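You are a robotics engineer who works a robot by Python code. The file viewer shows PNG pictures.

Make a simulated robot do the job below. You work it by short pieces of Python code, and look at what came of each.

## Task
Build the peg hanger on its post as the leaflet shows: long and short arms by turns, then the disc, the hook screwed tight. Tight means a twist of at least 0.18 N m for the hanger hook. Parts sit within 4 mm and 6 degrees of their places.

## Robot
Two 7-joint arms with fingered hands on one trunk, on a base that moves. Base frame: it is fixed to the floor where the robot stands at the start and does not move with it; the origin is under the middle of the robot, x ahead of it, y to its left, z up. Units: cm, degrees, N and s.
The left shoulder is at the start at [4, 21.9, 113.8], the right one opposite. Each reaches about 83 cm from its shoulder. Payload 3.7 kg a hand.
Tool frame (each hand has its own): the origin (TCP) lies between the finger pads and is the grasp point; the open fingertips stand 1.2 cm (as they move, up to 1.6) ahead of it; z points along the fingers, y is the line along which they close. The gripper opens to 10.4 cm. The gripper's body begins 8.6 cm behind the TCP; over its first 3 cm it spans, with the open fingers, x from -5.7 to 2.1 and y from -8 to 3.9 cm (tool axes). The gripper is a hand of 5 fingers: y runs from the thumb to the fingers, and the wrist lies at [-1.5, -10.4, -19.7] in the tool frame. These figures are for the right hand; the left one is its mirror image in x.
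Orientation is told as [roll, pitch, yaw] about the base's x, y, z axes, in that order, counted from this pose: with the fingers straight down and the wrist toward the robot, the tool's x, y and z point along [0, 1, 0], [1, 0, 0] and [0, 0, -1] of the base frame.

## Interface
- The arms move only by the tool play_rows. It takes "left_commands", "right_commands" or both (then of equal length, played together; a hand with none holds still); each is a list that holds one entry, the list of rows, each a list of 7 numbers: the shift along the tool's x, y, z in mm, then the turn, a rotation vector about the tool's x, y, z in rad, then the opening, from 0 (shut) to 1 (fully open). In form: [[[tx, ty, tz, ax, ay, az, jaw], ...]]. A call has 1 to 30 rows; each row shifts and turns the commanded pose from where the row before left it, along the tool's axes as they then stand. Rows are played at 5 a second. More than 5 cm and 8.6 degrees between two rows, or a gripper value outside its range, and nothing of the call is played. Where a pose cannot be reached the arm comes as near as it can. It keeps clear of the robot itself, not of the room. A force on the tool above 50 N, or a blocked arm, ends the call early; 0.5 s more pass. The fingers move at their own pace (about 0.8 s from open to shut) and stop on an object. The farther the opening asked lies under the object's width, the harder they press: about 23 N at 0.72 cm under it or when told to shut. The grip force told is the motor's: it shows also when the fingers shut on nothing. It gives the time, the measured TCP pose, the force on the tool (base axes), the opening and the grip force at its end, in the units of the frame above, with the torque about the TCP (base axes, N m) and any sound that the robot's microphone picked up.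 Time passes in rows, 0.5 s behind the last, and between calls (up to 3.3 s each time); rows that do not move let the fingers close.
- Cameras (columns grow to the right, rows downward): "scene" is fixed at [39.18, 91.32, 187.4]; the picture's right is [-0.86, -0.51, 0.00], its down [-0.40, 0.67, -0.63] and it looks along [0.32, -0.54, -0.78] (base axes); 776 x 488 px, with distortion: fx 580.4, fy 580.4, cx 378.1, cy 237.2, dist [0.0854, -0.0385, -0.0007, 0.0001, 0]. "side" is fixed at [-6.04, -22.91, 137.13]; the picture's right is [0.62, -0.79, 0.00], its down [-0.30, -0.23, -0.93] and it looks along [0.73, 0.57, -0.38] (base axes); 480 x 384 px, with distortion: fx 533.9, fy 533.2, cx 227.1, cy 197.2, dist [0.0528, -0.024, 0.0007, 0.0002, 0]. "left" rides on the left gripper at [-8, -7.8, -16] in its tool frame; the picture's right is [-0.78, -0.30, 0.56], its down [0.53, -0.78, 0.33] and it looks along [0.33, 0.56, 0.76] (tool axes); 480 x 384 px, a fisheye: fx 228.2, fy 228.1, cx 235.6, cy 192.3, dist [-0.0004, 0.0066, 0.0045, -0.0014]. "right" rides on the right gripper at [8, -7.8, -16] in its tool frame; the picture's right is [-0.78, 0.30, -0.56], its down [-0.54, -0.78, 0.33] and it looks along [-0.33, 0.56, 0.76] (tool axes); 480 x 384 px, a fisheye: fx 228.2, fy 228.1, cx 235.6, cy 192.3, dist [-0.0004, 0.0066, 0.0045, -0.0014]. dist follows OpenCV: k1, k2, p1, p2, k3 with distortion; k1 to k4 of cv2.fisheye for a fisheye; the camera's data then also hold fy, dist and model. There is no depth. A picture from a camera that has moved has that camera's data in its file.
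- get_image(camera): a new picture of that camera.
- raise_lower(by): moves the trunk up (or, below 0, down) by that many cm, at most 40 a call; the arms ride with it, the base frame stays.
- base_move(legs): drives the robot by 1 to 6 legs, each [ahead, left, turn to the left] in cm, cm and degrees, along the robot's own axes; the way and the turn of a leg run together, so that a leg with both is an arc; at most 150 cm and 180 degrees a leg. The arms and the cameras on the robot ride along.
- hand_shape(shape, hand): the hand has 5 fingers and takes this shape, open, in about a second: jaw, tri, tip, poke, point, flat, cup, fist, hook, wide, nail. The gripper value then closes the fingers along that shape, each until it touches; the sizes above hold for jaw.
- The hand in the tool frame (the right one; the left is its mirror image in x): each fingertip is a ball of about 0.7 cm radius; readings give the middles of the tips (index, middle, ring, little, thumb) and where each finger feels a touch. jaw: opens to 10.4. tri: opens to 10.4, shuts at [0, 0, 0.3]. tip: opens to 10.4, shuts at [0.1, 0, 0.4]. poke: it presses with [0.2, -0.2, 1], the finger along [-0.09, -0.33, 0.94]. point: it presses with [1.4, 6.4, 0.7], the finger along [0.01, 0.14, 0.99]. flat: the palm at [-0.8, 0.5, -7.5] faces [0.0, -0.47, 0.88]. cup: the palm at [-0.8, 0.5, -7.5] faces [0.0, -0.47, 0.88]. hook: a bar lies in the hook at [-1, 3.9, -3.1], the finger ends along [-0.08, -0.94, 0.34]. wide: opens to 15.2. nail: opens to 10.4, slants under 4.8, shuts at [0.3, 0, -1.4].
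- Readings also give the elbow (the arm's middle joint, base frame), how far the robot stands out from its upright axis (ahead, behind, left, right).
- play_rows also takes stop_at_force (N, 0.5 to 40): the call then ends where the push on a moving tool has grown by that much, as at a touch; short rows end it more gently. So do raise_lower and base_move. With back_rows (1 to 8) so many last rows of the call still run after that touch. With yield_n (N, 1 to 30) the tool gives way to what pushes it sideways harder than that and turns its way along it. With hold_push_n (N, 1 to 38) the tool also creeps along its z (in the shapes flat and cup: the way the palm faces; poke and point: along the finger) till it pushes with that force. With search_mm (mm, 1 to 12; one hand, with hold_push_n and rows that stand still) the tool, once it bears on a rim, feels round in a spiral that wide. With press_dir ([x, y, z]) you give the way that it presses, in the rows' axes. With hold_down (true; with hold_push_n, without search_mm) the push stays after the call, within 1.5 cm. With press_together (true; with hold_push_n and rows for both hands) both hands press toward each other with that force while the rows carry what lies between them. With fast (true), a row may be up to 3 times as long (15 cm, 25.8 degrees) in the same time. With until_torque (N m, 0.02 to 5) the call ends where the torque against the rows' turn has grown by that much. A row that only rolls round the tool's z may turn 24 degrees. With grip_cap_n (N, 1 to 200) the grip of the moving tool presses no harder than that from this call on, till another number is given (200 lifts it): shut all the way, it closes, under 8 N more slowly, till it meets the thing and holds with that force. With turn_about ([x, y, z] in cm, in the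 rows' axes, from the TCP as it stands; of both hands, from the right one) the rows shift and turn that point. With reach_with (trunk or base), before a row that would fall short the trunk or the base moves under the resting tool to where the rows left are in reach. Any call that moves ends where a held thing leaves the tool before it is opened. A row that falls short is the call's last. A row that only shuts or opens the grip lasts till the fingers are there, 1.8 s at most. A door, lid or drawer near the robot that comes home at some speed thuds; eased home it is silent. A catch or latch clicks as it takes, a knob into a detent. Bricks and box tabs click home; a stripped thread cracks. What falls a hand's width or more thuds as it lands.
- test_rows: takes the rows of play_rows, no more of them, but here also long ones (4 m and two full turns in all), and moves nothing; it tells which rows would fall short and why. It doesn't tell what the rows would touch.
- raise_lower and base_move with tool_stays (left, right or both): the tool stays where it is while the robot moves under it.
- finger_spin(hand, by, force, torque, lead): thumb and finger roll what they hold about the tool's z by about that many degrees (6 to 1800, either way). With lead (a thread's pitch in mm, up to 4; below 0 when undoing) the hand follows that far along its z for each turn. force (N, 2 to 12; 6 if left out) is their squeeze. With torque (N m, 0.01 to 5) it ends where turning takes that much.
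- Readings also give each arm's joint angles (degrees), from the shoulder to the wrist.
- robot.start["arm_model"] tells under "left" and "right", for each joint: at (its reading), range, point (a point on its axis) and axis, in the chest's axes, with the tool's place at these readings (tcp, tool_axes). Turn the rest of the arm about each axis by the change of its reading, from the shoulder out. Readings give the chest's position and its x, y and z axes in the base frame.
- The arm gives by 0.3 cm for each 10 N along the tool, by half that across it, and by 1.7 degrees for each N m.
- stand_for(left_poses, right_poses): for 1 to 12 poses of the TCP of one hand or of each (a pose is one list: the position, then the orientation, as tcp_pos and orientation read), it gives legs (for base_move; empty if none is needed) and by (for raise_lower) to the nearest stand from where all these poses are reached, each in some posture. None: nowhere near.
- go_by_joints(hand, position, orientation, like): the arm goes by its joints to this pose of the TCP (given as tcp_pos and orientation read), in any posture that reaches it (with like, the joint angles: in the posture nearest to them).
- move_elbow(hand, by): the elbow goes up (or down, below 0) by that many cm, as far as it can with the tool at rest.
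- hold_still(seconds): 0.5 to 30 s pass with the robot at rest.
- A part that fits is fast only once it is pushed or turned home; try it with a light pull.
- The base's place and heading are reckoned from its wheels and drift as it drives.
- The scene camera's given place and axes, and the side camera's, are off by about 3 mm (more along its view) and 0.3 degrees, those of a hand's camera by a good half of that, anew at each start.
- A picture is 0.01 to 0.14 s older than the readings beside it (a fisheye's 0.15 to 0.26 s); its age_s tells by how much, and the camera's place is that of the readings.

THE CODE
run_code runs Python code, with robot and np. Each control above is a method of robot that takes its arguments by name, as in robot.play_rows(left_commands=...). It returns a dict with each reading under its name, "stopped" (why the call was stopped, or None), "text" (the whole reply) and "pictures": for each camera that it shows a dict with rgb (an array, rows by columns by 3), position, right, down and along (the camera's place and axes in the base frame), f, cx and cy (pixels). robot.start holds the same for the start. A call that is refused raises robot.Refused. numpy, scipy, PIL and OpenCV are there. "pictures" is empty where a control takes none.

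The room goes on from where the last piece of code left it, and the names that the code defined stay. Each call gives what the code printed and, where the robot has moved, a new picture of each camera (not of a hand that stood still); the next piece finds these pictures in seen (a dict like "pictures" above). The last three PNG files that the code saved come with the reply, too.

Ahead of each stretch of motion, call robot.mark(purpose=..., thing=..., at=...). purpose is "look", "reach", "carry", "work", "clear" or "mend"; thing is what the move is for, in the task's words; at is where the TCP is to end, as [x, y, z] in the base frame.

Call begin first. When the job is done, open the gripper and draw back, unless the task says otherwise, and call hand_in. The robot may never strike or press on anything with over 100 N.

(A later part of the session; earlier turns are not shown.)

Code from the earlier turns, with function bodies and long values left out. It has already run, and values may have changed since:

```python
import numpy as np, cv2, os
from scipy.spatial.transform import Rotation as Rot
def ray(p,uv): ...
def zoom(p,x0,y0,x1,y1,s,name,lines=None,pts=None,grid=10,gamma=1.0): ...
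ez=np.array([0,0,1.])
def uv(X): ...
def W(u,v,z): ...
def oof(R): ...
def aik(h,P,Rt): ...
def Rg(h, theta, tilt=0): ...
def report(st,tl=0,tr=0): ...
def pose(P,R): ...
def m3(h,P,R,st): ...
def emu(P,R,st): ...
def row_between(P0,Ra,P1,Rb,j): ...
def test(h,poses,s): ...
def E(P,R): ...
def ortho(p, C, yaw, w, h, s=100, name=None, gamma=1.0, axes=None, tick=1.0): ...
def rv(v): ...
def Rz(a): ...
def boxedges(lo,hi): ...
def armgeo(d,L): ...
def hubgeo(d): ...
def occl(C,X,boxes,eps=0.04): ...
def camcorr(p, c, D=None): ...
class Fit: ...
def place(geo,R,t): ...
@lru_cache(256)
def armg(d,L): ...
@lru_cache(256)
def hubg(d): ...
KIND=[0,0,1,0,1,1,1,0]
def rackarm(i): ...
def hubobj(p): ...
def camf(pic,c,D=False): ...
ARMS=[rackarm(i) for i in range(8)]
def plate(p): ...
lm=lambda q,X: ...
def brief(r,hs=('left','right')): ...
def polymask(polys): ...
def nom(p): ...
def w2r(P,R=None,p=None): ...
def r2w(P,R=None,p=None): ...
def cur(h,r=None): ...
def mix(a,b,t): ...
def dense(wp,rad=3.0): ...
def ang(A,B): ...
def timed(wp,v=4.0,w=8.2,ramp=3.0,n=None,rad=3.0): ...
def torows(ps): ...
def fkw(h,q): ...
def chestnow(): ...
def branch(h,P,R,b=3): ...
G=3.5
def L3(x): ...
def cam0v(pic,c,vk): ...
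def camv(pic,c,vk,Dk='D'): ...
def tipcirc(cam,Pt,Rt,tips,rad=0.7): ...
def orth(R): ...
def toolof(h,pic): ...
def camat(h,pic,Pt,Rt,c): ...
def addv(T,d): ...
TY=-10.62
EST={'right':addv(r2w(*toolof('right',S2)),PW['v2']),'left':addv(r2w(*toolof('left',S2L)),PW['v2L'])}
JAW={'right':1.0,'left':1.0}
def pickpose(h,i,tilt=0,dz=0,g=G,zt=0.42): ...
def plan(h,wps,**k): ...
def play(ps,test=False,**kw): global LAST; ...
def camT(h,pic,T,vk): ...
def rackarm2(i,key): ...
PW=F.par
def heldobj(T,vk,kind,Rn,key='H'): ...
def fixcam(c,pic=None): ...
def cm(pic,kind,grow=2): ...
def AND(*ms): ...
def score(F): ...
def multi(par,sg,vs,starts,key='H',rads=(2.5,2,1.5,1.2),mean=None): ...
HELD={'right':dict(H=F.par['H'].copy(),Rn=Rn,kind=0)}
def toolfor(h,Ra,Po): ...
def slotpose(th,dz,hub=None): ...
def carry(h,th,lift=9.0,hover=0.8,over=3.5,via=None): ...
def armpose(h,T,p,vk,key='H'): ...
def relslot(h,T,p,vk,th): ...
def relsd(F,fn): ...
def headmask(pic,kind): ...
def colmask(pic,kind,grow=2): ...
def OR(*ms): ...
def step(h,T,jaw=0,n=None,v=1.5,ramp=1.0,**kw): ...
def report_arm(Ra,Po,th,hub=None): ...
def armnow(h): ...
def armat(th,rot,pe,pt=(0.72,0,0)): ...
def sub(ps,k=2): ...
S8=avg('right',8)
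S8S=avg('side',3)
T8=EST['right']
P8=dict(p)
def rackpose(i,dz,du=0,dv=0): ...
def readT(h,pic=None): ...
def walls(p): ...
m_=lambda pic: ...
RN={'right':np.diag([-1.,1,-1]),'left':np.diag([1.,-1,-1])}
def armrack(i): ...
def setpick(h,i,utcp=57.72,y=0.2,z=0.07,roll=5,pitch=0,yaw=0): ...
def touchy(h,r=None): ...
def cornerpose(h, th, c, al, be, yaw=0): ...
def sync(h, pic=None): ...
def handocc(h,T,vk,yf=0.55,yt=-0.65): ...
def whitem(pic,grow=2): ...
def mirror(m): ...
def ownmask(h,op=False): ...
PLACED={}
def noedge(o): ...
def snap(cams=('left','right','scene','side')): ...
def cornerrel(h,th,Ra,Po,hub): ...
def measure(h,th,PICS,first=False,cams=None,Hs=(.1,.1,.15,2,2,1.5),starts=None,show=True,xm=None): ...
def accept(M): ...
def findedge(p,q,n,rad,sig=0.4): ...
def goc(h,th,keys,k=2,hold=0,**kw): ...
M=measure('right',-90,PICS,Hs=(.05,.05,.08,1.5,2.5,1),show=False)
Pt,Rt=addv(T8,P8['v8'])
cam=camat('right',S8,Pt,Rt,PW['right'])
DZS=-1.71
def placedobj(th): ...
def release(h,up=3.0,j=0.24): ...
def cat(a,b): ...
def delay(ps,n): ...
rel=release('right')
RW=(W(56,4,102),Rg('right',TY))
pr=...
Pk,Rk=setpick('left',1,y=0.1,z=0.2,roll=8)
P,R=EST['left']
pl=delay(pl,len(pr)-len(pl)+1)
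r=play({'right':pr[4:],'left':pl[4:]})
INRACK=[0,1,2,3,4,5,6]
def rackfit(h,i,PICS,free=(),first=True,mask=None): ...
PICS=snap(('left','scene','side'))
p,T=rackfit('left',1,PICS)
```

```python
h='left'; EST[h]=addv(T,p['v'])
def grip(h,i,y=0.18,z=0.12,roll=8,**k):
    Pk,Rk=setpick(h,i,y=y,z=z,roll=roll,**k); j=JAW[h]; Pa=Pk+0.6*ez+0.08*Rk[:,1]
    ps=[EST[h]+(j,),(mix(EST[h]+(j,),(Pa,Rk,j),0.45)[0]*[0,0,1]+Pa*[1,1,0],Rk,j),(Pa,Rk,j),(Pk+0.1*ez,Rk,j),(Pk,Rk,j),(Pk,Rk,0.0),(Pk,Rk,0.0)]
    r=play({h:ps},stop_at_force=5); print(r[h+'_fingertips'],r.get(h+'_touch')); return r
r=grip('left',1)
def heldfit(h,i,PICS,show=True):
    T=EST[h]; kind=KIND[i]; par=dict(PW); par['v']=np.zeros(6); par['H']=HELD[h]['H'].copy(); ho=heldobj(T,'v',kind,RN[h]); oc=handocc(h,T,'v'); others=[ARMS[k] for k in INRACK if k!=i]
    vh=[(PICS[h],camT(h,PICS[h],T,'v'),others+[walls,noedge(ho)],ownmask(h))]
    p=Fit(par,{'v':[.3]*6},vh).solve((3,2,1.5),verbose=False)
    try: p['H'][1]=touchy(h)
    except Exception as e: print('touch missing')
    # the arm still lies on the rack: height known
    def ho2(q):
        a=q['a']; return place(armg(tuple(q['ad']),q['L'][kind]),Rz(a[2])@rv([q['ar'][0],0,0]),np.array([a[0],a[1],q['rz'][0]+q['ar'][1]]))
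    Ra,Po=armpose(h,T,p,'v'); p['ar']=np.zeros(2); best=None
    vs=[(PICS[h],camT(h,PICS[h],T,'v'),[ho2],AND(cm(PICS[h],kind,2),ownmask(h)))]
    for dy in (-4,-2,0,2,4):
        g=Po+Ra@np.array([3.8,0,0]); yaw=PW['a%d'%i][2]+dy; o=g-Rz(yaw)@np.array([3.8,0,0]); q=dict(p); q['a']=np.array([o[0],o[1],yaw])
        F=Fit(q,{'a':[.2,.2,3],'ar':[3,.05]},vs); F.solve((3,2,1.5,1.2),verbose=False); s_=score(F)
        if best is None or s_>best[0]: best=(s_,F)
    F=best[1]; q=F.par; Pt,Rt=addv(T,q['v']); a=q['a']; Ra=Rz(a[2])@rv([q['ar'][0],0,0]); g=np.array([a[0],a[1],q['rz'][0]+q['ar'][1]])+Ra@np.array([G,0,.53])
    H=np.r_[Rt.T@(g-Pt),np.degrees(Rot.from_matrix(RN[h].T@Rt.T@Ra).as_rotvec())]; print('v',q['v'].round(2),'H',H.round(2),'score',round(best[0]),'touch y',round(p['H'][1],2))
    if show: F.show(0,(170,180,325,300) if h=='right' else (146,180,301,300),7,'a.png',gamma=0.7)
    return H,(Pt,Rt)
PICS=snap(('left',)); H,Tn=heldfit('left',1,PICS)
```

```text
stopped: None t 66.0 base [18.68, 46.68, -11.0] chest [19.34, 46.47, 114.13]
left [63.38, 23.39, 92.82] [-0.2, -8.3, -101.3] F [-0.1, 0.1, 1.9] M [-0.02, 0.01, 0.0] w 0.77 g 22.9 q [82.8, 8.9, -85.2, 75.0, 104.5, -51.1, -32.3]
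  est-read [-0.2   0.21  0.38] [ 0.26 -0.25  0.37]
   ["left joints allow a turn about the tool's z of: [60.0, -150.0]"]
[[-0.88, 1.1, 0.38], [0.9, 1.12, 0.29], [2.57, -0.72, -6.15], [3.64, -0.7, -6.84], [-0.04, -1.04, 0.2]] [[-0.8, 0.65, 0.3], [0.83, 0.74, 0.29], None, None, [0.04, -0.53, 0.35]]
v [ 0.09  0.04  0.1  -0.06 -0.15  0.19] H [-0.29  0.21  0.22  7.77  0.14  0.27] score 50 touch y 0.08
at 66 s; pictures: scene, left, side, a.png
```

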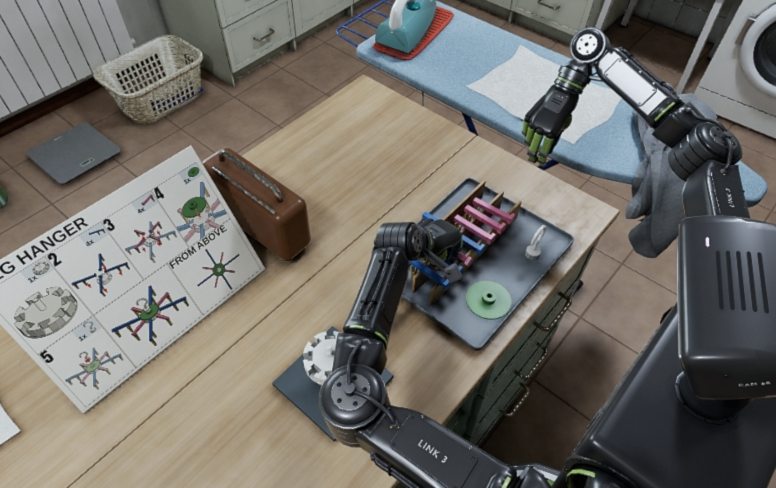

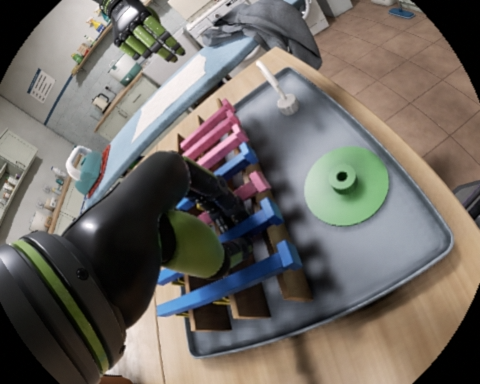

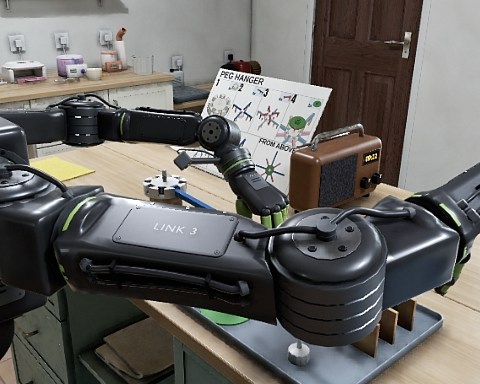

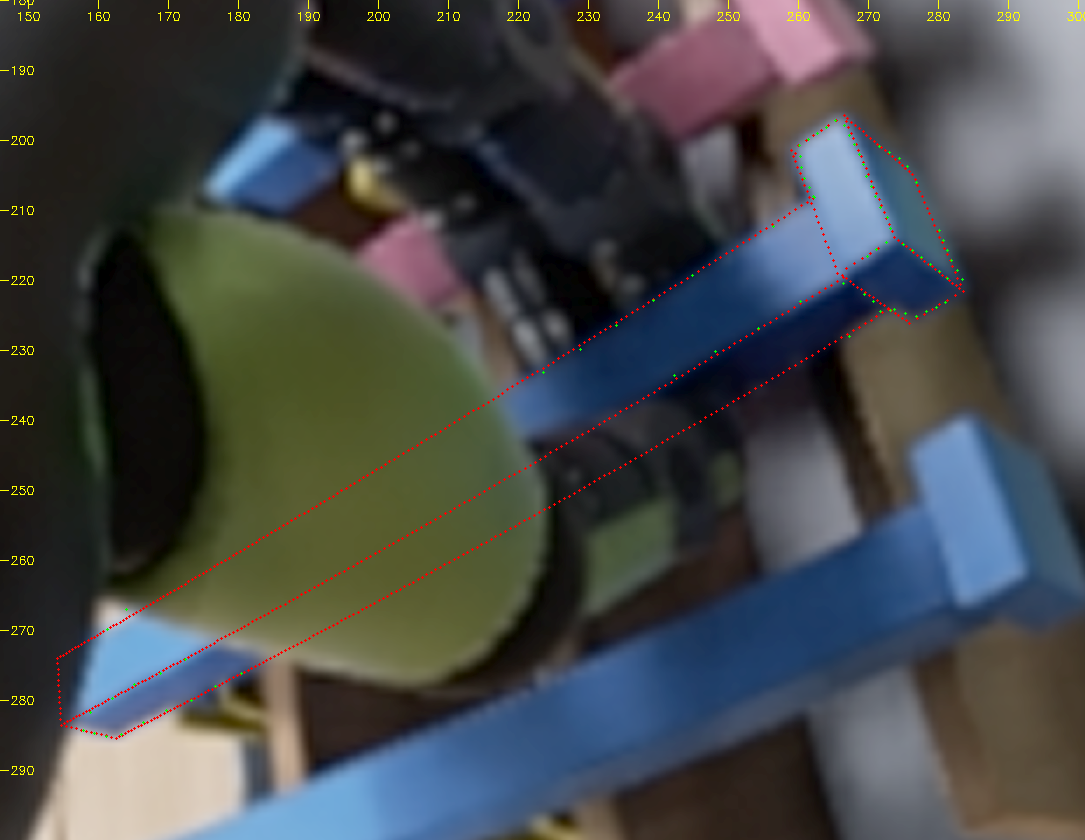

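```python
HELD[h]['H']=H; EST[h]=Tn; INRACK.remove(1)
def armpts(kind):
    L=PW['L'][kind]; pts=[[x,y,0] for x in np.arange(0,L+.1,0.75) for y in (-.6,.6)]+[[x,y,0] for x in (0,.74) for y in (-.9,.9)]
    for xp in ((8.55,14.15) if kind==0 else (8.45,)): pts+=[[xp+dx,y,z] for dx in (-.65,.65) for y in (-.6,.6) for z in np.arange(-5.25,0,1.0)]
    return np.array(pts)
def boxdist(X,R,t,lo,hi): c=(X-t)@R; return np.linalg.norm(np.maximum(np.maximum(lo-c,c-hi),0),axis=1)
def obstacles(walls_=True):
    B=[]
    for k in INRACK: B+=ARMS[k](PW)[1]
    for t in PLACED: B+=placedobj(t)(PW)[1]
    return B+(walls(PW)[1] if walls_ else [])
def clear_of(X,hub=True):
    d=np.min([boxdist(X,*b) for b in obstacles()],0); rr=np.linalg.norm(X[:,:2]-PW['hub'][:2],axis=1); z=X[:,2]-PW['hub'][2]
    d=np.minimum(d,np.hypot(np.maximum(rr-.4,0),np.maximum(z-2.8,0)))
    if hub: d=np.minimum(d,np.hypot(np.maximum(rr-4.7,0),np.maximum(z,0)))
    return d.min()
def pathclear(h,ps):
    d=HELD[h]; A=armpts(d['kind']); out=[]
    for Pt,Rt,*_ in sub(ps,2):
        Ra=Rt@d['Rn']@rv(d['H'][3:]); Po=Pt+Rt@d['H'][:3]-Ra@np.array([G,0,.53]); out.append(clear_of(A@Ra.T+Po))
    return np.round(out,1)
def carry(h,th,lift=9.0,via=None,c=(0.11,0.80,0.9),al=12,be=8,over=3.0):
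    P,R=EST[h]; Pe,Re=toolfor(h,*cornerpose(h,th,c,al,be,-0.3))
    ps=plan(h,[(P+lift*ez,R,0,2.0)]+(via or [])+[(Pe+over*ez,Re,0,2.5),(Pe,Re,0)],v=3.8,w=8.2,ramp=3); print(pathclear(h,ps))
    fin=[toolfor(h,*cornerpose(h,th,(0,.885,z),0,0))+(0,) for z in (-0.6,-1.9)]
    P_,R_=ps[0][:2]; tp=ps[::2]+[ps[-1]]+fin; play({h:tp},test=True); print('margins',[round(branch(h,*w2r(x[0],x[1]))[1].max()) for x in tp]); return ps
sync(h); ps=carry('left',0)
robot.mark(purpose='carry',thing='long arm (second) to its slot in the hub',at=L3(w2r(toolfor(h,*slotpose(0,-1.7))[0])))
r=play({h:ps}); print(r['left_fingertips'],r.get('left_touch'))
PICS=snap(); M=measure('left',0,PICS,first=True,cams=['left','right','side'],Hs=(.15,.15,.15,4,3,3),starts=[[0,0,0,0,0,0],[0,0,0.1,-2,1,2],[0,0,.1,-2,1,-2]]); print(touchy(h))
```

```text
[0.  0.3 0.6 1.1 1.1 1.1 1.1 2.1 3.  2.6 2.8 3.  4.  4.7 5.4 5.6 5.5 5.3 5.2 5.1 5.  4.9 4.3 4.  3.  2.6 2.7 2.4 1.5 1.2 0.9]
10 rows; every row is in reach
margins [33, 33, 34, 43, 51, 48, 45, 45, 46, 37, 37]
stopped: None t 69.5 base [18.68, 46.68, -11.0] chest [19.37, 46.55, 114.18]
left [77.32, 52.29, 99.08] [12.0, 0.3, -101.7] F [-0.5, -0.7, -0.5] M [0.03, 0.02, 0.0] w 0.73 g 23.0 q [87.1, 42.8, -76.5, 78.4, 110.6, -71.3, -61.7]
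  est-read [0.01 0.39 0.48] [ 0.05 -0.11  0.02]
   ["left joints allow a turn about the tool's z of: [110.0, -230.0]"]
[[-0.88, 1.1, 0.38], [0.9, 1.12, 0.29], [2.5, -0.38, -6.69], [3.71, -0.63, -6.98], [0.17, -0.98, 0.28]] [[-0.64, 0.57, 0.26], [0.93, 0.73, 0.2], None, None, [0.0, -0.55, 0.27]]
   368.8 [-0.03 -0.    0.01 -0.36 -0.22  0.31]
   368.8 [-0.03 -0.    0.01 -0.36 -0.22  0.31]
   368.8 [-0.03 -0.    0.01 -0.36 -0.22  0.31]
   368.8 [-0.03 -0.    0.01 -0.36 -0.22  0.31]
   368.8 [-0.03 -0.    0.01 -0.36 -0.22  0.31]
   97.5 [-0.24  0.21  0.3   5.3   0.78 -1.1 ]
   89.9 [-0.26  0.1   0.34  5.22  2.13  0.71]
   98.3 [-0.24  0.21  0.3   5.3   0.78 -1.1 ]
n,med|res|: [(72, 0.22), (20, 0.25), (53, 0.2), (435, 0.16), (76, 0.19), (58, 0.29)]
H [-0.26  0.19  0.25  5.19  0.69 -1.12] [0.03 0.03 0.06 1.42 0.37 0.21] v [-0.02 -0.07  0.01 -0.16 -0.12  0.24] hub [ 0.01 -0.06  0.   -0.09]
CORNER [0.093 0.763 0.942] up,roll,yaw [11.6  5.5  1. ]
0.04999999999999993
at 70 s; pictures: scene, left, side, a.png
```

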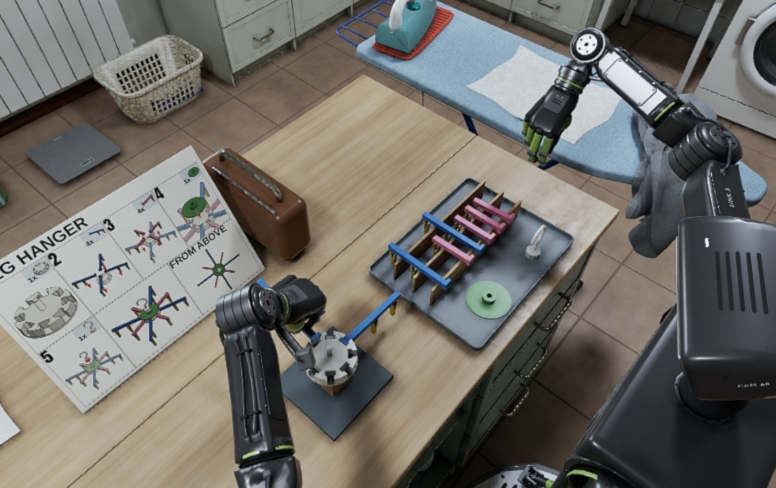

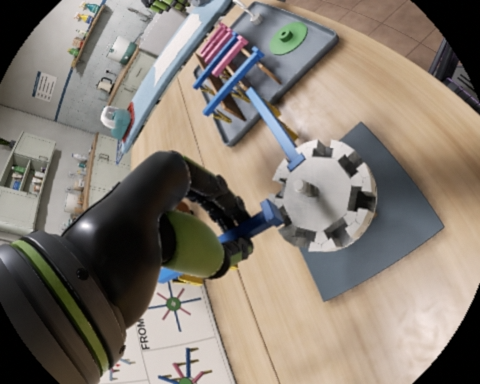

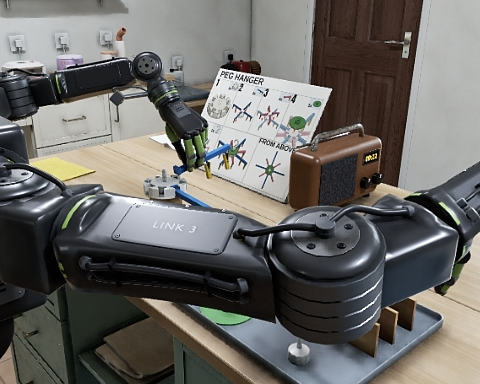

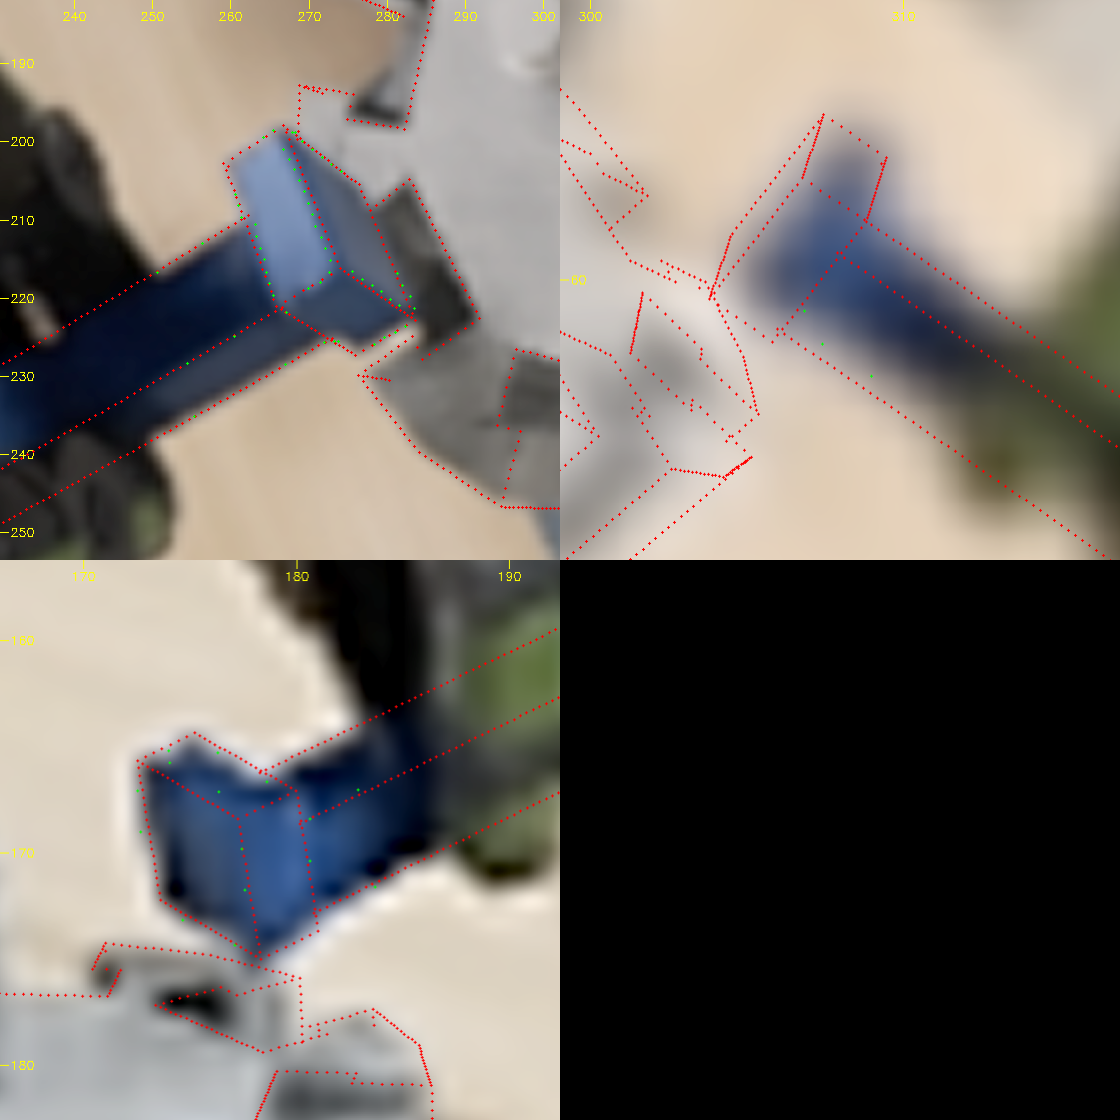

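```python
accept(M)
r=goc('left',0,[(0.10,0.80,0.15,12,8,-0.4)],k=3)
PICS=snap(('left','right','side')); M=measure('left',0,PICS,Hs=(.05,.05,.05,1,.7,.7))
```

```text
stopped: None t 70.5 base [18.68, 46.68, -11.0] chest [19.36, 46.56, 114.18]
left [77.25, 52.48, 98.17] [12.7, 2.6, -100.2] F [0.3, 0.1, -0.1] M [0.02, 0.0, 0.02] w 0.73 g 22.9 q [87.4, 43.0, -77.9, 80.5, 107.4, -69.9, -58.5]
  est-read [0.03 0.13 0.68] [-0.02 -0.1   0.41]
   ["left joints allow a turn about the tool's z of: [120.0, -210.0]"]
   [[-0.88, 1.1, 0.38], [0.9, 1.12, 0.29]] [0.17, -0.98, 0.28] [[-0.67, 0.62, 0.28], [0.91, 0.69, 0.29], None, None, [0.12, -0.49, 0.3]]
n,med|res|: [(60, 0.34), (19, 0.11), (58, 0.13), (426, 0.17), (78, 0.12), (53, 0.29)]
H [-0.26  0.18  0.24  5.09  0.53 -1.22] [0.02 0.02 0.03 0.88 0.3  0.2 ] v [-0.07 -0.11 -0.05 -0.11 -0.04 -0.07] hub [-0.01 -0.02  0.    0.16]
CORNER [0.05  0.889 0.101] up,roll,yaw [12.2  7.8 -0.1]
at 71 s; pictures: scene, left, side, a.png
```

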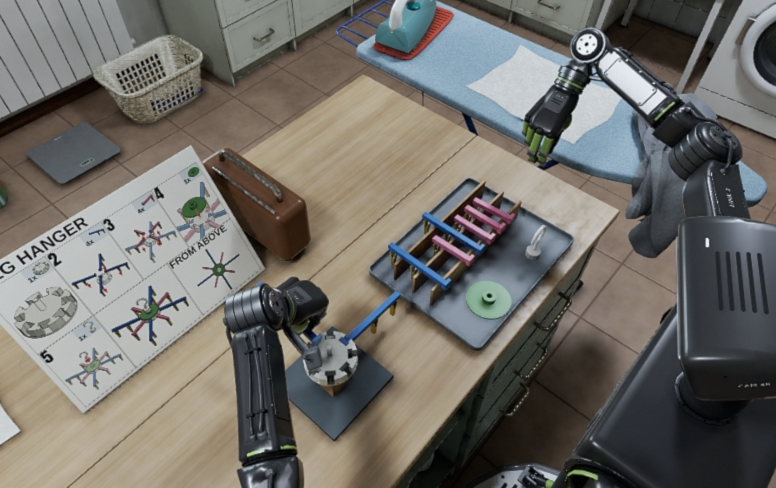

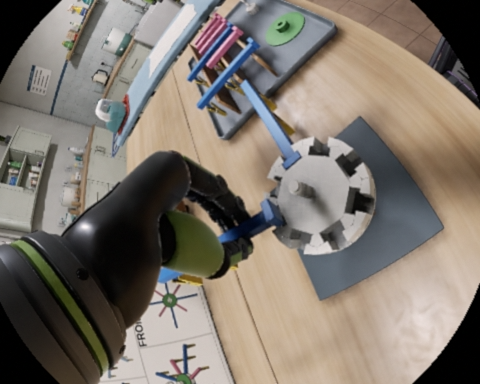

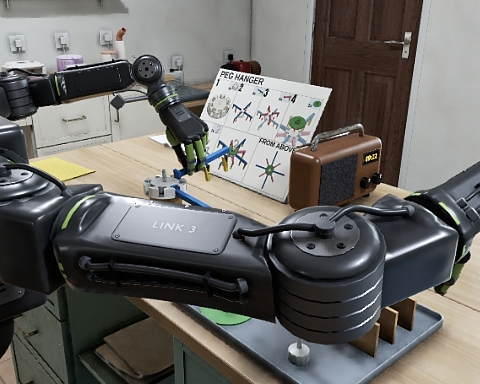

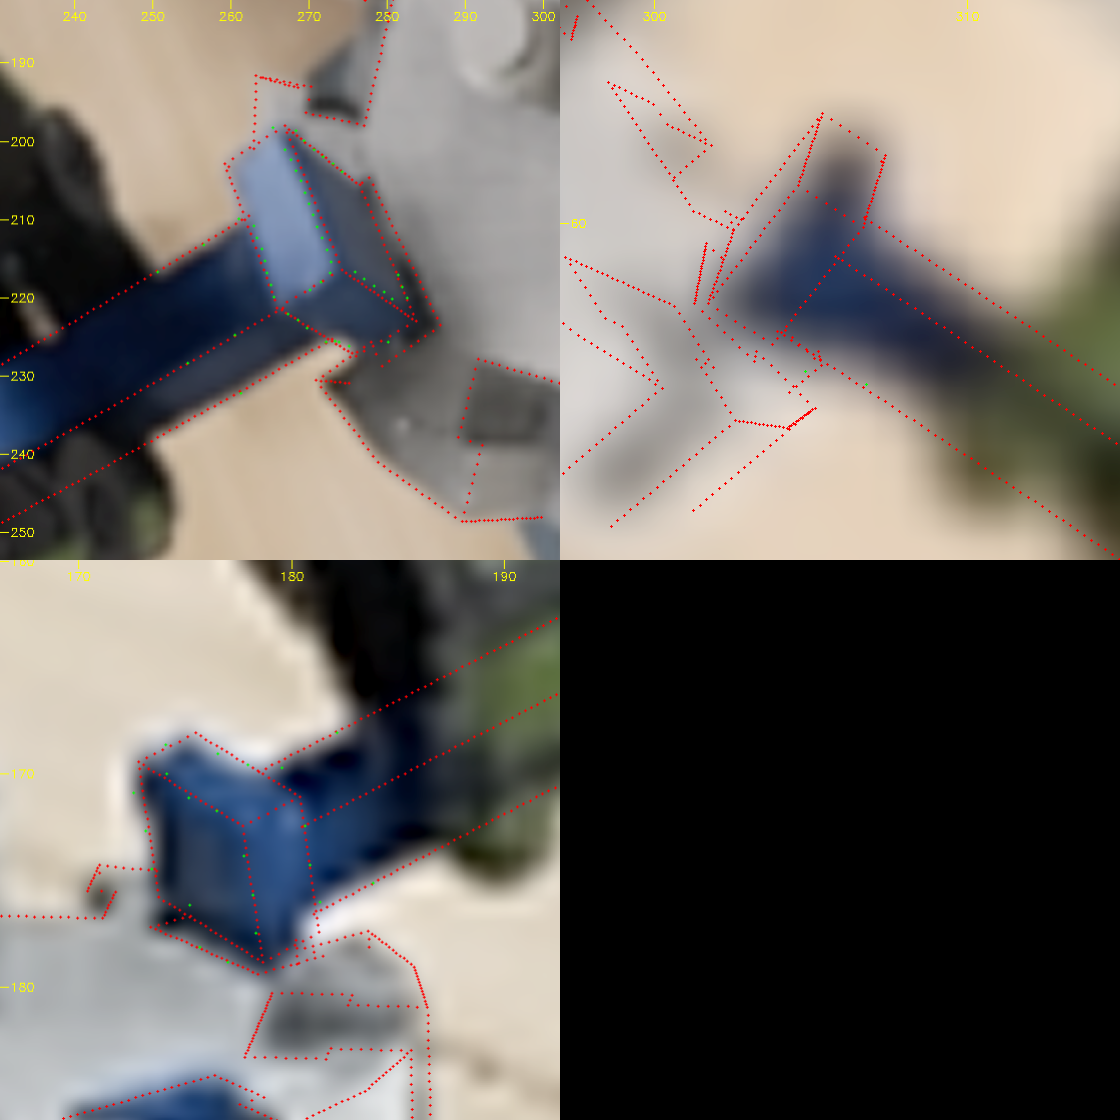

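```python
accept(M)
r=goc('left',0,[(0.08,0.83,0.06,12,8,-0.4),(0.08,0.83,-0.08,12,8,-0.4),(0.02,0.88,-0.18,12,7.5,-0.4),(0.01,0.90,-0.27,10,6,-0.4)],k=1,hold=2,stop_at_force=3)
PICS=snap(('left','right','side')); M=measure('left',0,PICS,Hs=(.04,.04,.04,1,1.5,1))
```

```text
stopped: None t 71.9 base [18.69, 46.68, -11.0] chest [19.38, 46.55, 114.18]
left [77.49, 52.35, 97.75] [10.3, 0.9, -100.2] F [1.8, 0.1, 1.9] M [-0.02, 0.02, -0.03] w 0.67 g 22.9 q [86.2, 42.2, -77.1, 77.7, 109.6, -71.1, -60.1]
  est-read [-0.25  0.21  0.51] [-0.24 -0.26  0.56]
   ["left joints allow a turn about the tool's z of: [110.0, -220.0]"]
   [[-0.94, 0.94, 0.31], [0.9, 1.12, 0.29]] [0.16, -1.1, 0.3] [[-0.99, 0.49, 0.31], [0.92, 0.69, 0.37], None, None, [0.06, -0.62, 0.39]]
n,med|res|: [(26, 0.37), (7, 0.65), (35, 0.67), (426, 0.16), (83, 0.15), (52, 0.25)]
H [-0.3   0.17  0.25  5.    0.41 -0.75] [0.02 0.03 0.04 0.99 0.5  0.42] v [ 0.14 -0.06 -0.09  0.19 -0.1  -0.09] hub [ 0.  0.  0. -0.]
CORNER [ 0.131  0.937 -0.401] up,roll,yaw [10.2  6.1 -0.8]
at 72 s; pictures: scene, left, side, a.png
```

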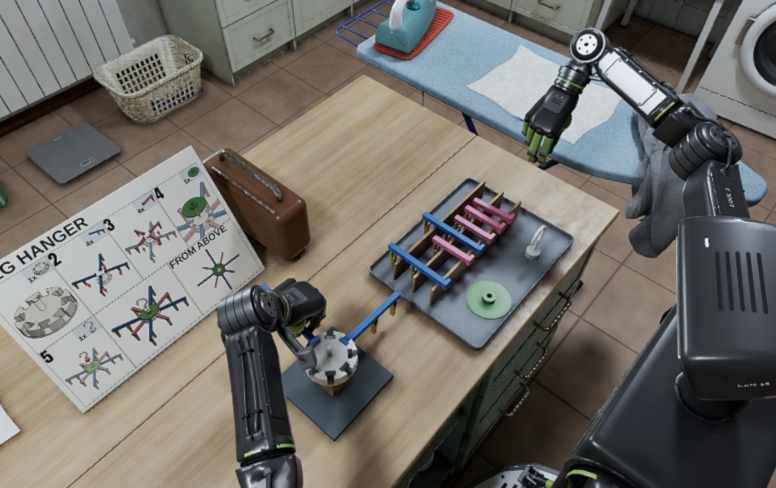

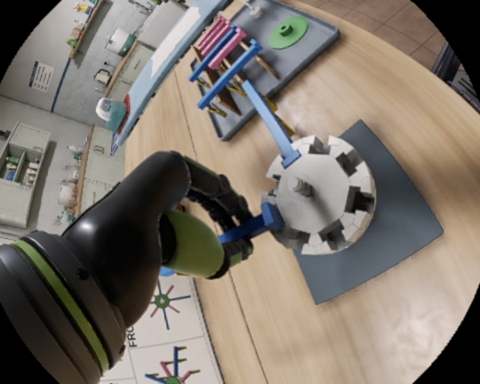

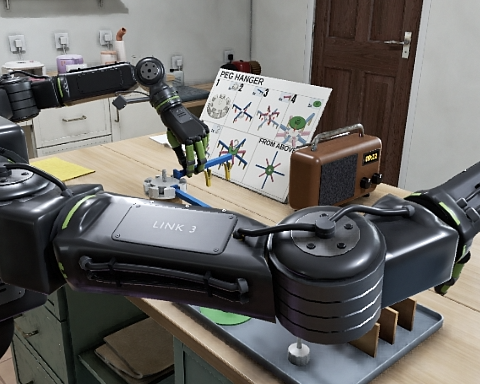

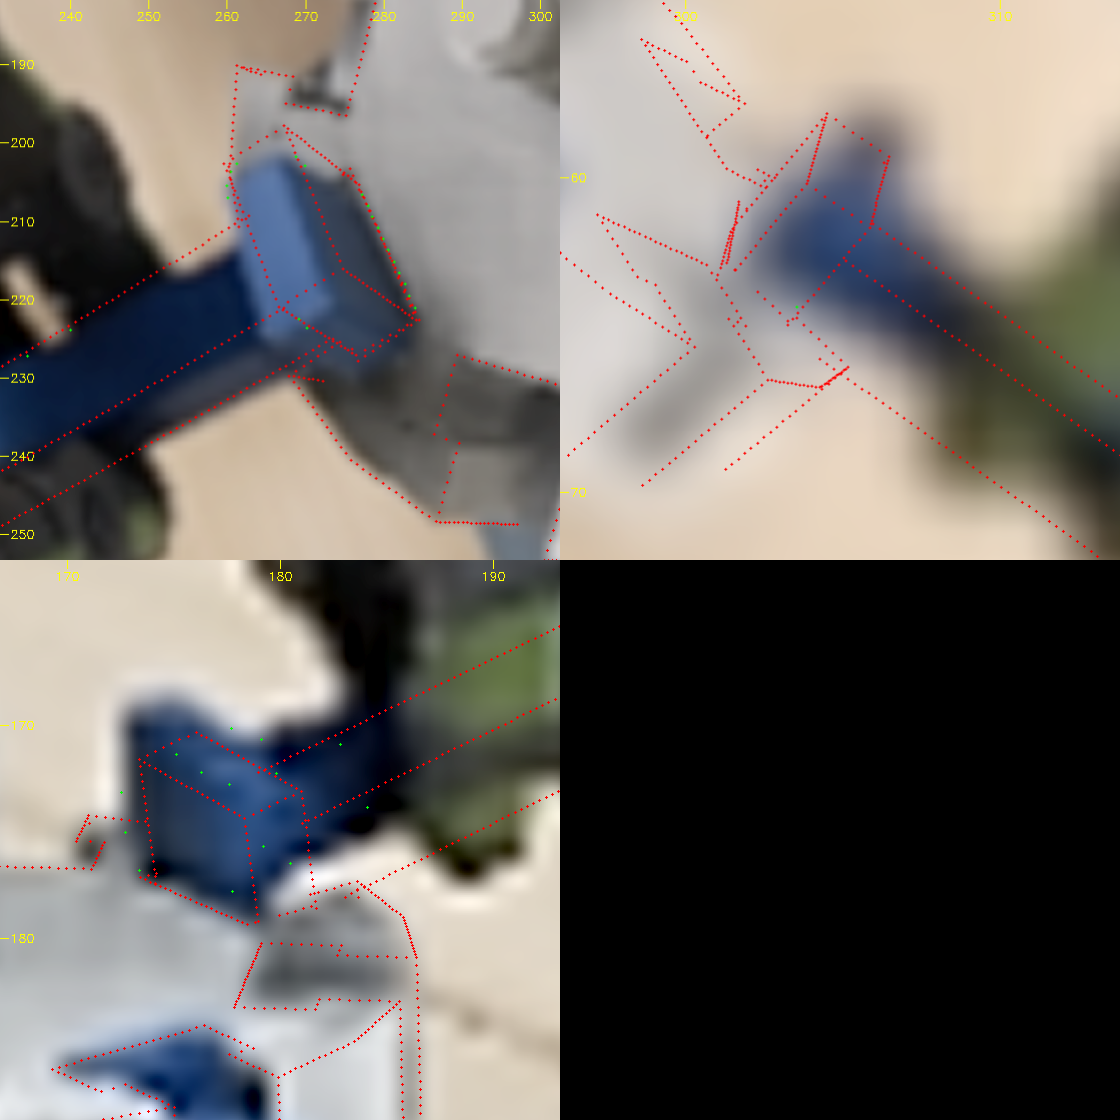

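```python
M=measure('left',0,PICS,Hs=(.08,.1,.1,5,6,3),starts=[[0,y,0,a,b,0] for b in (4,7) for a in (0,-5) for y in (0,-.12)])
report_arm(*armpose('left',M['T'],M['p'],'v'),0,M['p']['hub'])
```

```text
105.8 [-0.33  0.01  0.13  2.89  4.8  -4.57]
   107.7 [-0.33  0.01  0.12  3.27  4.68 -4.85]
   107.0 [-0.33  0.01  0.13  3.09  4.73 -4.73]
   105.8 [-0.33 -0.02  0.15  2.77  5.08 -4.01]
   107.1 [-0.33  0.01  0.13  3.11  4.73 -4.76]
   103.6 [-0.33 -0.02  0.13  3.25  4.97 -4.46]
   105.9 [-0.33  0.01  0.12  2.98  4.77 -4.74]
   98.9 [-0.36 -0.13  0.17  2.97  6.18 -2.27]
n,med|res|: [(73, 0.34), (18, 0.07), (57, 0.11), (426, 0.16), (81, 0.13), (52, 0.24)]
H [-0.29  0.06  0.19  2.68  4.45 -4.64] [0.02 0.03 0.05 1.62 0.31 0.33] v [ 0.13 -0.05 -0.08  0.17 -0.15 -0.07] hub [-0.    0.01  0.01  0.02]
CORNER [-0.012  0.621 -0.055] up,roll,yaw [6.2 4.1 3.3]
head in+ [0.08 1.14 0.08]; head in- [-0.01 -0.62 -0.06]; head out+ [0.82 1.1  0.15]; head out- [ 0.72 -0.67  0.02]; bar1.2+ [1.26 0.77 0.18]; bar1.2- [ 1.19 -0.4   0.09]; bar2+ [2.05 0.73 0.26]; bar2- [ 1.99 -0.45  0.18];
at 72 s; pictures: a.png
```

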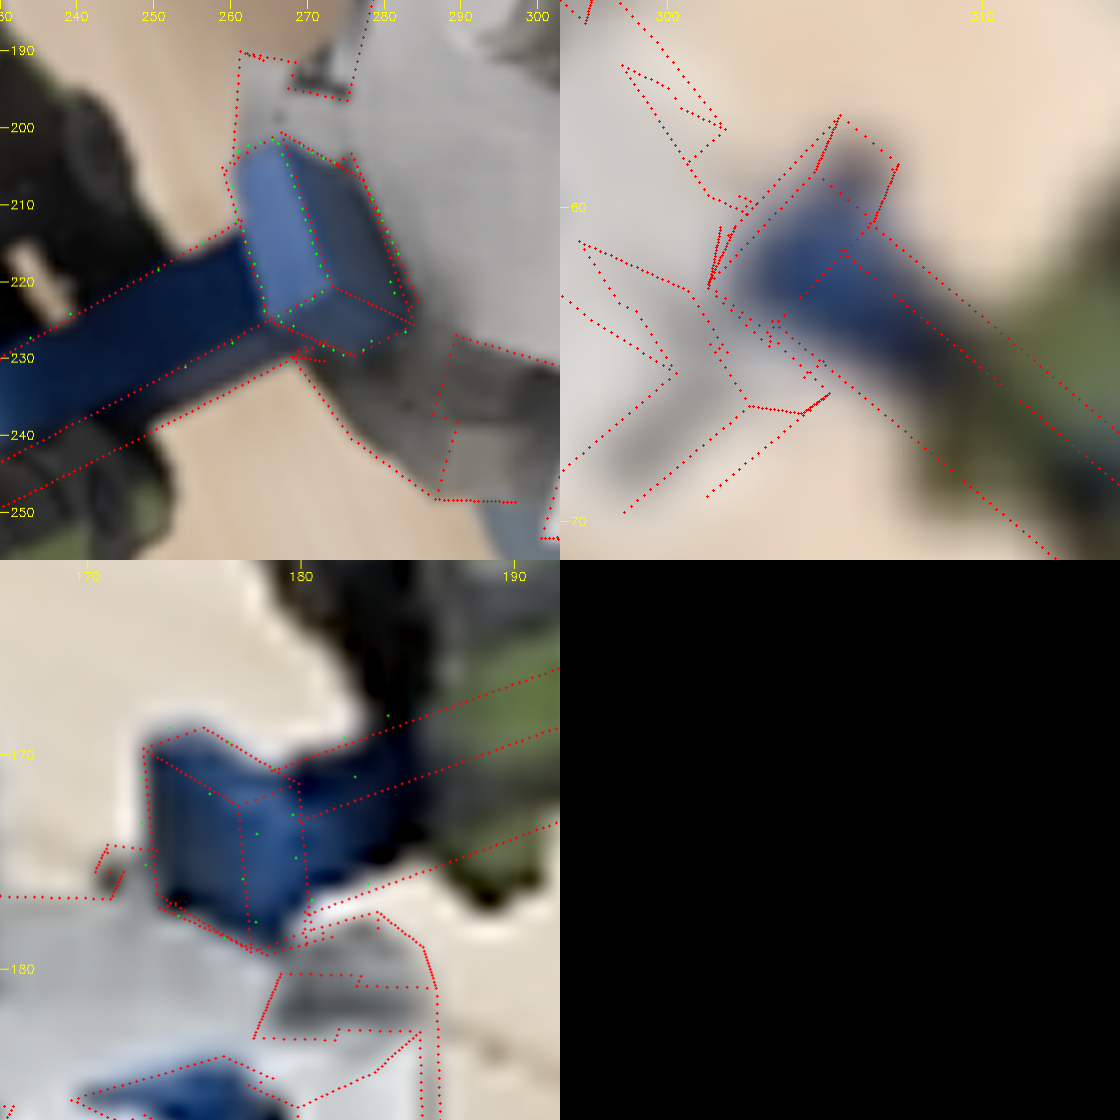

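```python
accept(M); robot.mark(purpose='mend',thing='long arm (second): line its head up with the slot again',at=L3(w2r(toolfor(h,*slotpose(0,-1.7))[0])))
r=goc('left',0,[(0.03,0.65,0.25,9,5,2.5),(0.10,0.72,0.35,14,7,0.5),(0.10,0.72,0.25,17,9,0)],k=1,hold=1)
PICS=snap(('left','right','side')); M=measure('left',0,PICS,Hs=(.08,.1,.1,4,4,3),starts=[[0,y,0,0,b,a] for b,a,y in ((0,0,0),(-2,2,.05),(-4,3.5,.1))])
```

```text
stopped: None t 73.2 base [18.68, 46.68, -11.0] chest [19.26, 46.58, 114.02]
left [77.07, 52.45, 98.89] [21.7, 4.7, -96.0] F [-0.4, 0.1, -0.4] M [-0.05, 0.05, -0.02] w 0.62 g 23.1 q [89.9, 47.4, -81.2, 91.8, 98.5, -61.6, -50.4]
  est-read [0.07 0.08 0.34] [ 0.05 -0.32 -0.02]
   ["left joints allow a turn about the tool's z of: [140.0, -190.0]"]
   [[-0.82, 1.0, 0.31], [0.9, 1.12, 0.29]] [0.0, -1.07, 0.27] [[-0.95, 0.59, 0.39], [0.95, 0.67, 0.19], None, None, [0.07, -0.5, 0.31]]
   64.0 [-0.39  0.2   0.25  3.14  3.74 -2.33]
   99.7 [-0.38  0.09  0.12  1.25  1.67 -0.15]
   98.8 [-0.38  0.09  0.12  1.38  1.69 -0.18]
n,med|res|: [(78, 0.33), (18, 0.11), (47, 0.22), (447, 0.16), (83, 0.11), (54, 0.26)]
H [-0.37  0.09  0.13  1.73  1.54 -0.17] [0.02 0.03 0.05 1.91 0.35 0.18] v [-0.1  -0.04 -0.02 -0.04 -0.07  0.22] hub [ 0.01  0.01  0.   -0.16]
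CORNER [0.079 1.095 0.09 ] up,roll,yaw [20.2  7.4 -4.5]
at 73 s; pictures: scene, left, side, a.png
```

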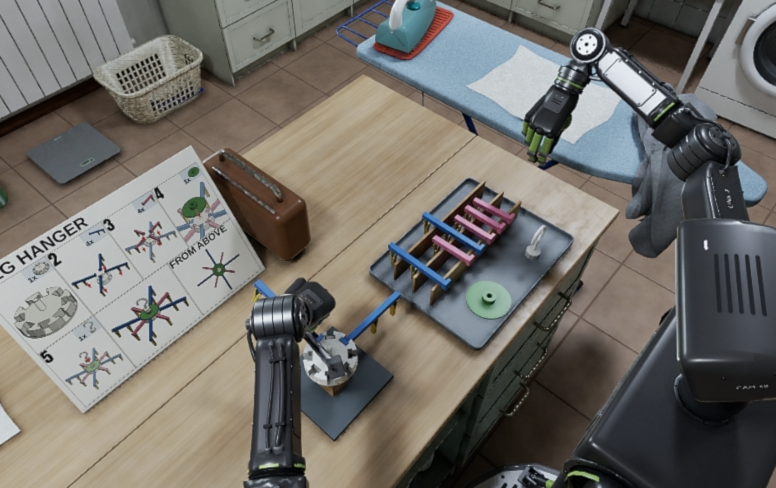

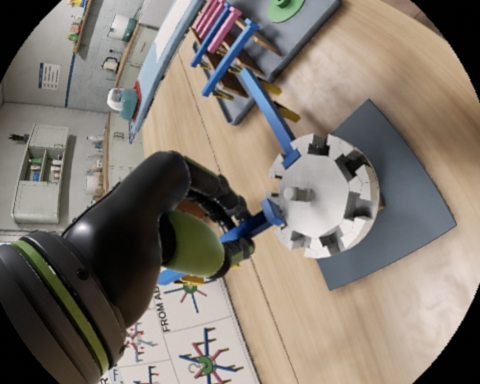

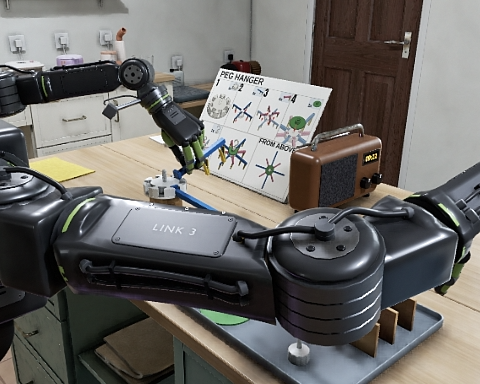

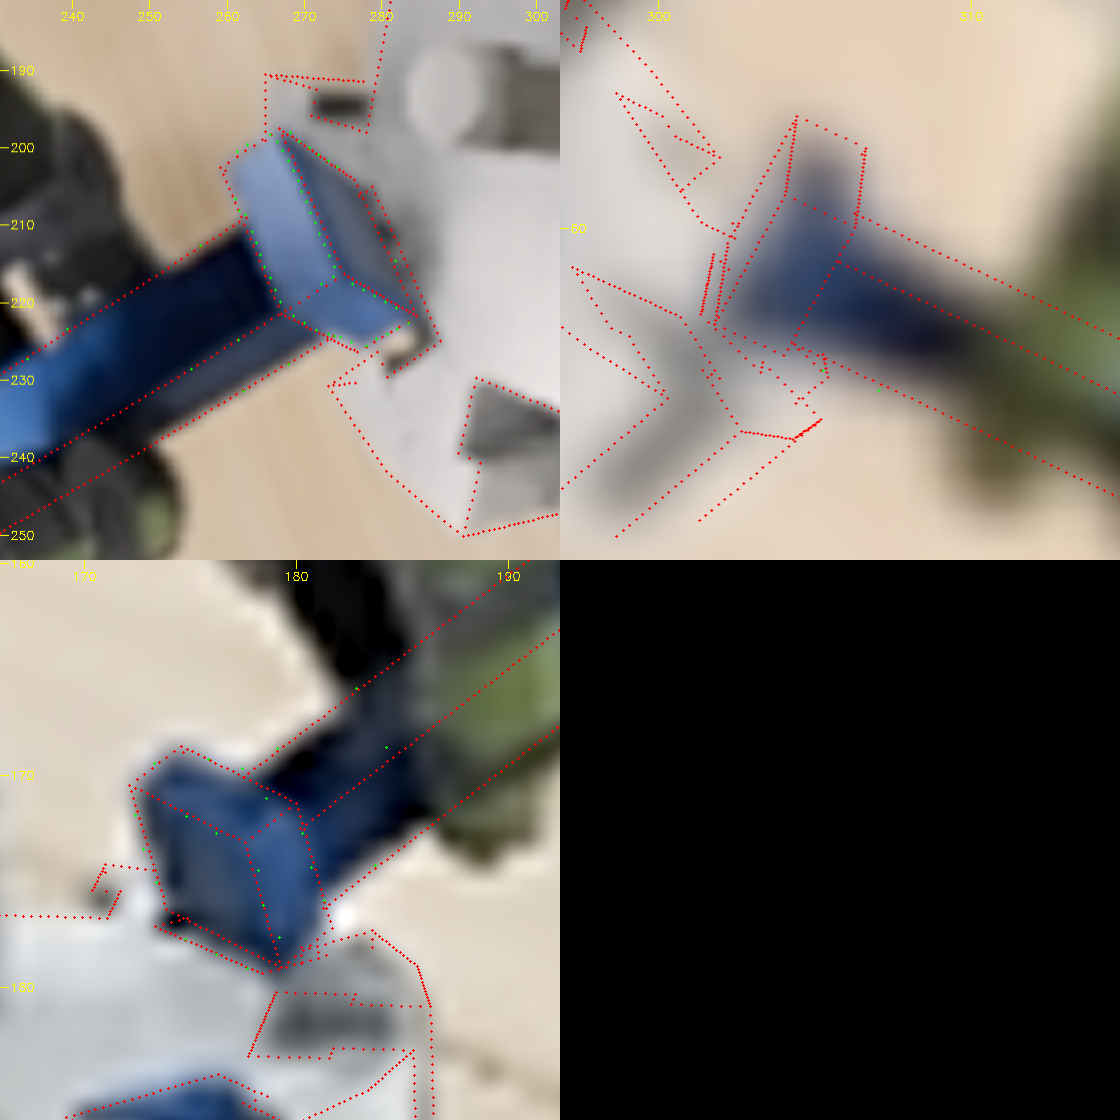

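```python
accept(M); SIDE=-1
def cornerpose(h,th,c,al,be,yaw=0):
    sg=(1 if h=='right' else -1)*SIDE
    return armat(th,[-sg*be,-al,sg*yaw],[c[0],sg*c[1],c[2]],pt=(0,sg*0.877,0))
def cornerrel(h,th,Ra,Po,hub):
    sg=(1 if h=='right' else -1)*SIDE; Rs,Ps=slotpose(th,0,hub); c=Rs.T@(Po+Ra@np.array([0,sg*.877,0])-Ps)*[1,sg,1]; rr=np.degrees(Rot.from_matrix(Rs.T@Ra).as_rotvec())
    return np.r_[c,-rr[1],-sg*rr[0],sg*rr[2]]
print(cornerrel('left',0,*armnow('left'),PW['hub']).round(2))
r=goc('left',0,[(0.10,0.72,0.42,18,0,2.5),(0.10,0.78,0.30,16,6,1),(0.10,0.78,0.15,16,7,1)],k=1,hold=1)
PICS=snap(('left','right','side')); M=measure('left',0,PICS,Hs=(.05,.05,.05,3,1,1))
report_arm(*armpose('left',M['T'],M['p'],'v'),0,M['p']['hub'])
```

```text
[-0.1   0.65  0.29 20.23 -7.37  4.48]
stopped: None t 74.2 base [18.68, 46.68, -11.0] chest [19.26, 46.59, 114.02]
left [77.47, 52.57, 98.56] [17.4, -8.8, -101.6] F [0.5, 0.4, -0.4] M [0.01, 0.02, 0.02] w 0.62 g 23.4 q [82.0, 48.6, -73.4, 82.8, 115.6, -62.4, -67.7]
  est-read [-0.13  0.09  0.41] [ 0.01 -0.21  0.31]
   ["left joints allow a turn about the tool's z of: [120.0, -210.0]"]
   [[-0.82, 1.0, 0.31], [0.9, 1.12, 0.29]] [0.0, -1.07, 0.27] [[-0.86, 0.64, 0.34], [0.91, 0.64, 0.23], None, None, [-0.07, -0.52, 0.32]]
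n,med|res|: [(80, 0.23), (19, 0.09), (58, 0.11), (449, 0.17), (83, 0.09), (56, 0.23)]
H [-0.4   0.09  0.15  2.14  0.14 -0.35] [0.02 0.02 0.03 1.33 0.29 0.18] v [ 0.07  0.03 -0.01  0.09  0.03 -0.  ] hub [-0.01 -0.05  0.    0.12]
CORNER [0.181 0.871 0.037] up,roll,yaw [17.4  6.5  0.9]
head in+ [0.18 0.88 0.04]; head in- [ 0.18 -0.88  0.24]; head out+ [0.89 0.9  0.26]; head out- [ 0.88 -0.86  0.46]; bar1.2+ [1.33 0.62 0.43]; bar1.2- [ 1.32 -0.55  0.56]; bar2+ [2.09 0.65 0.66]; bar2- [ 2.09 -0.52  0.8 ];
at 74 s; pictures: scene, left, side, a.png
```

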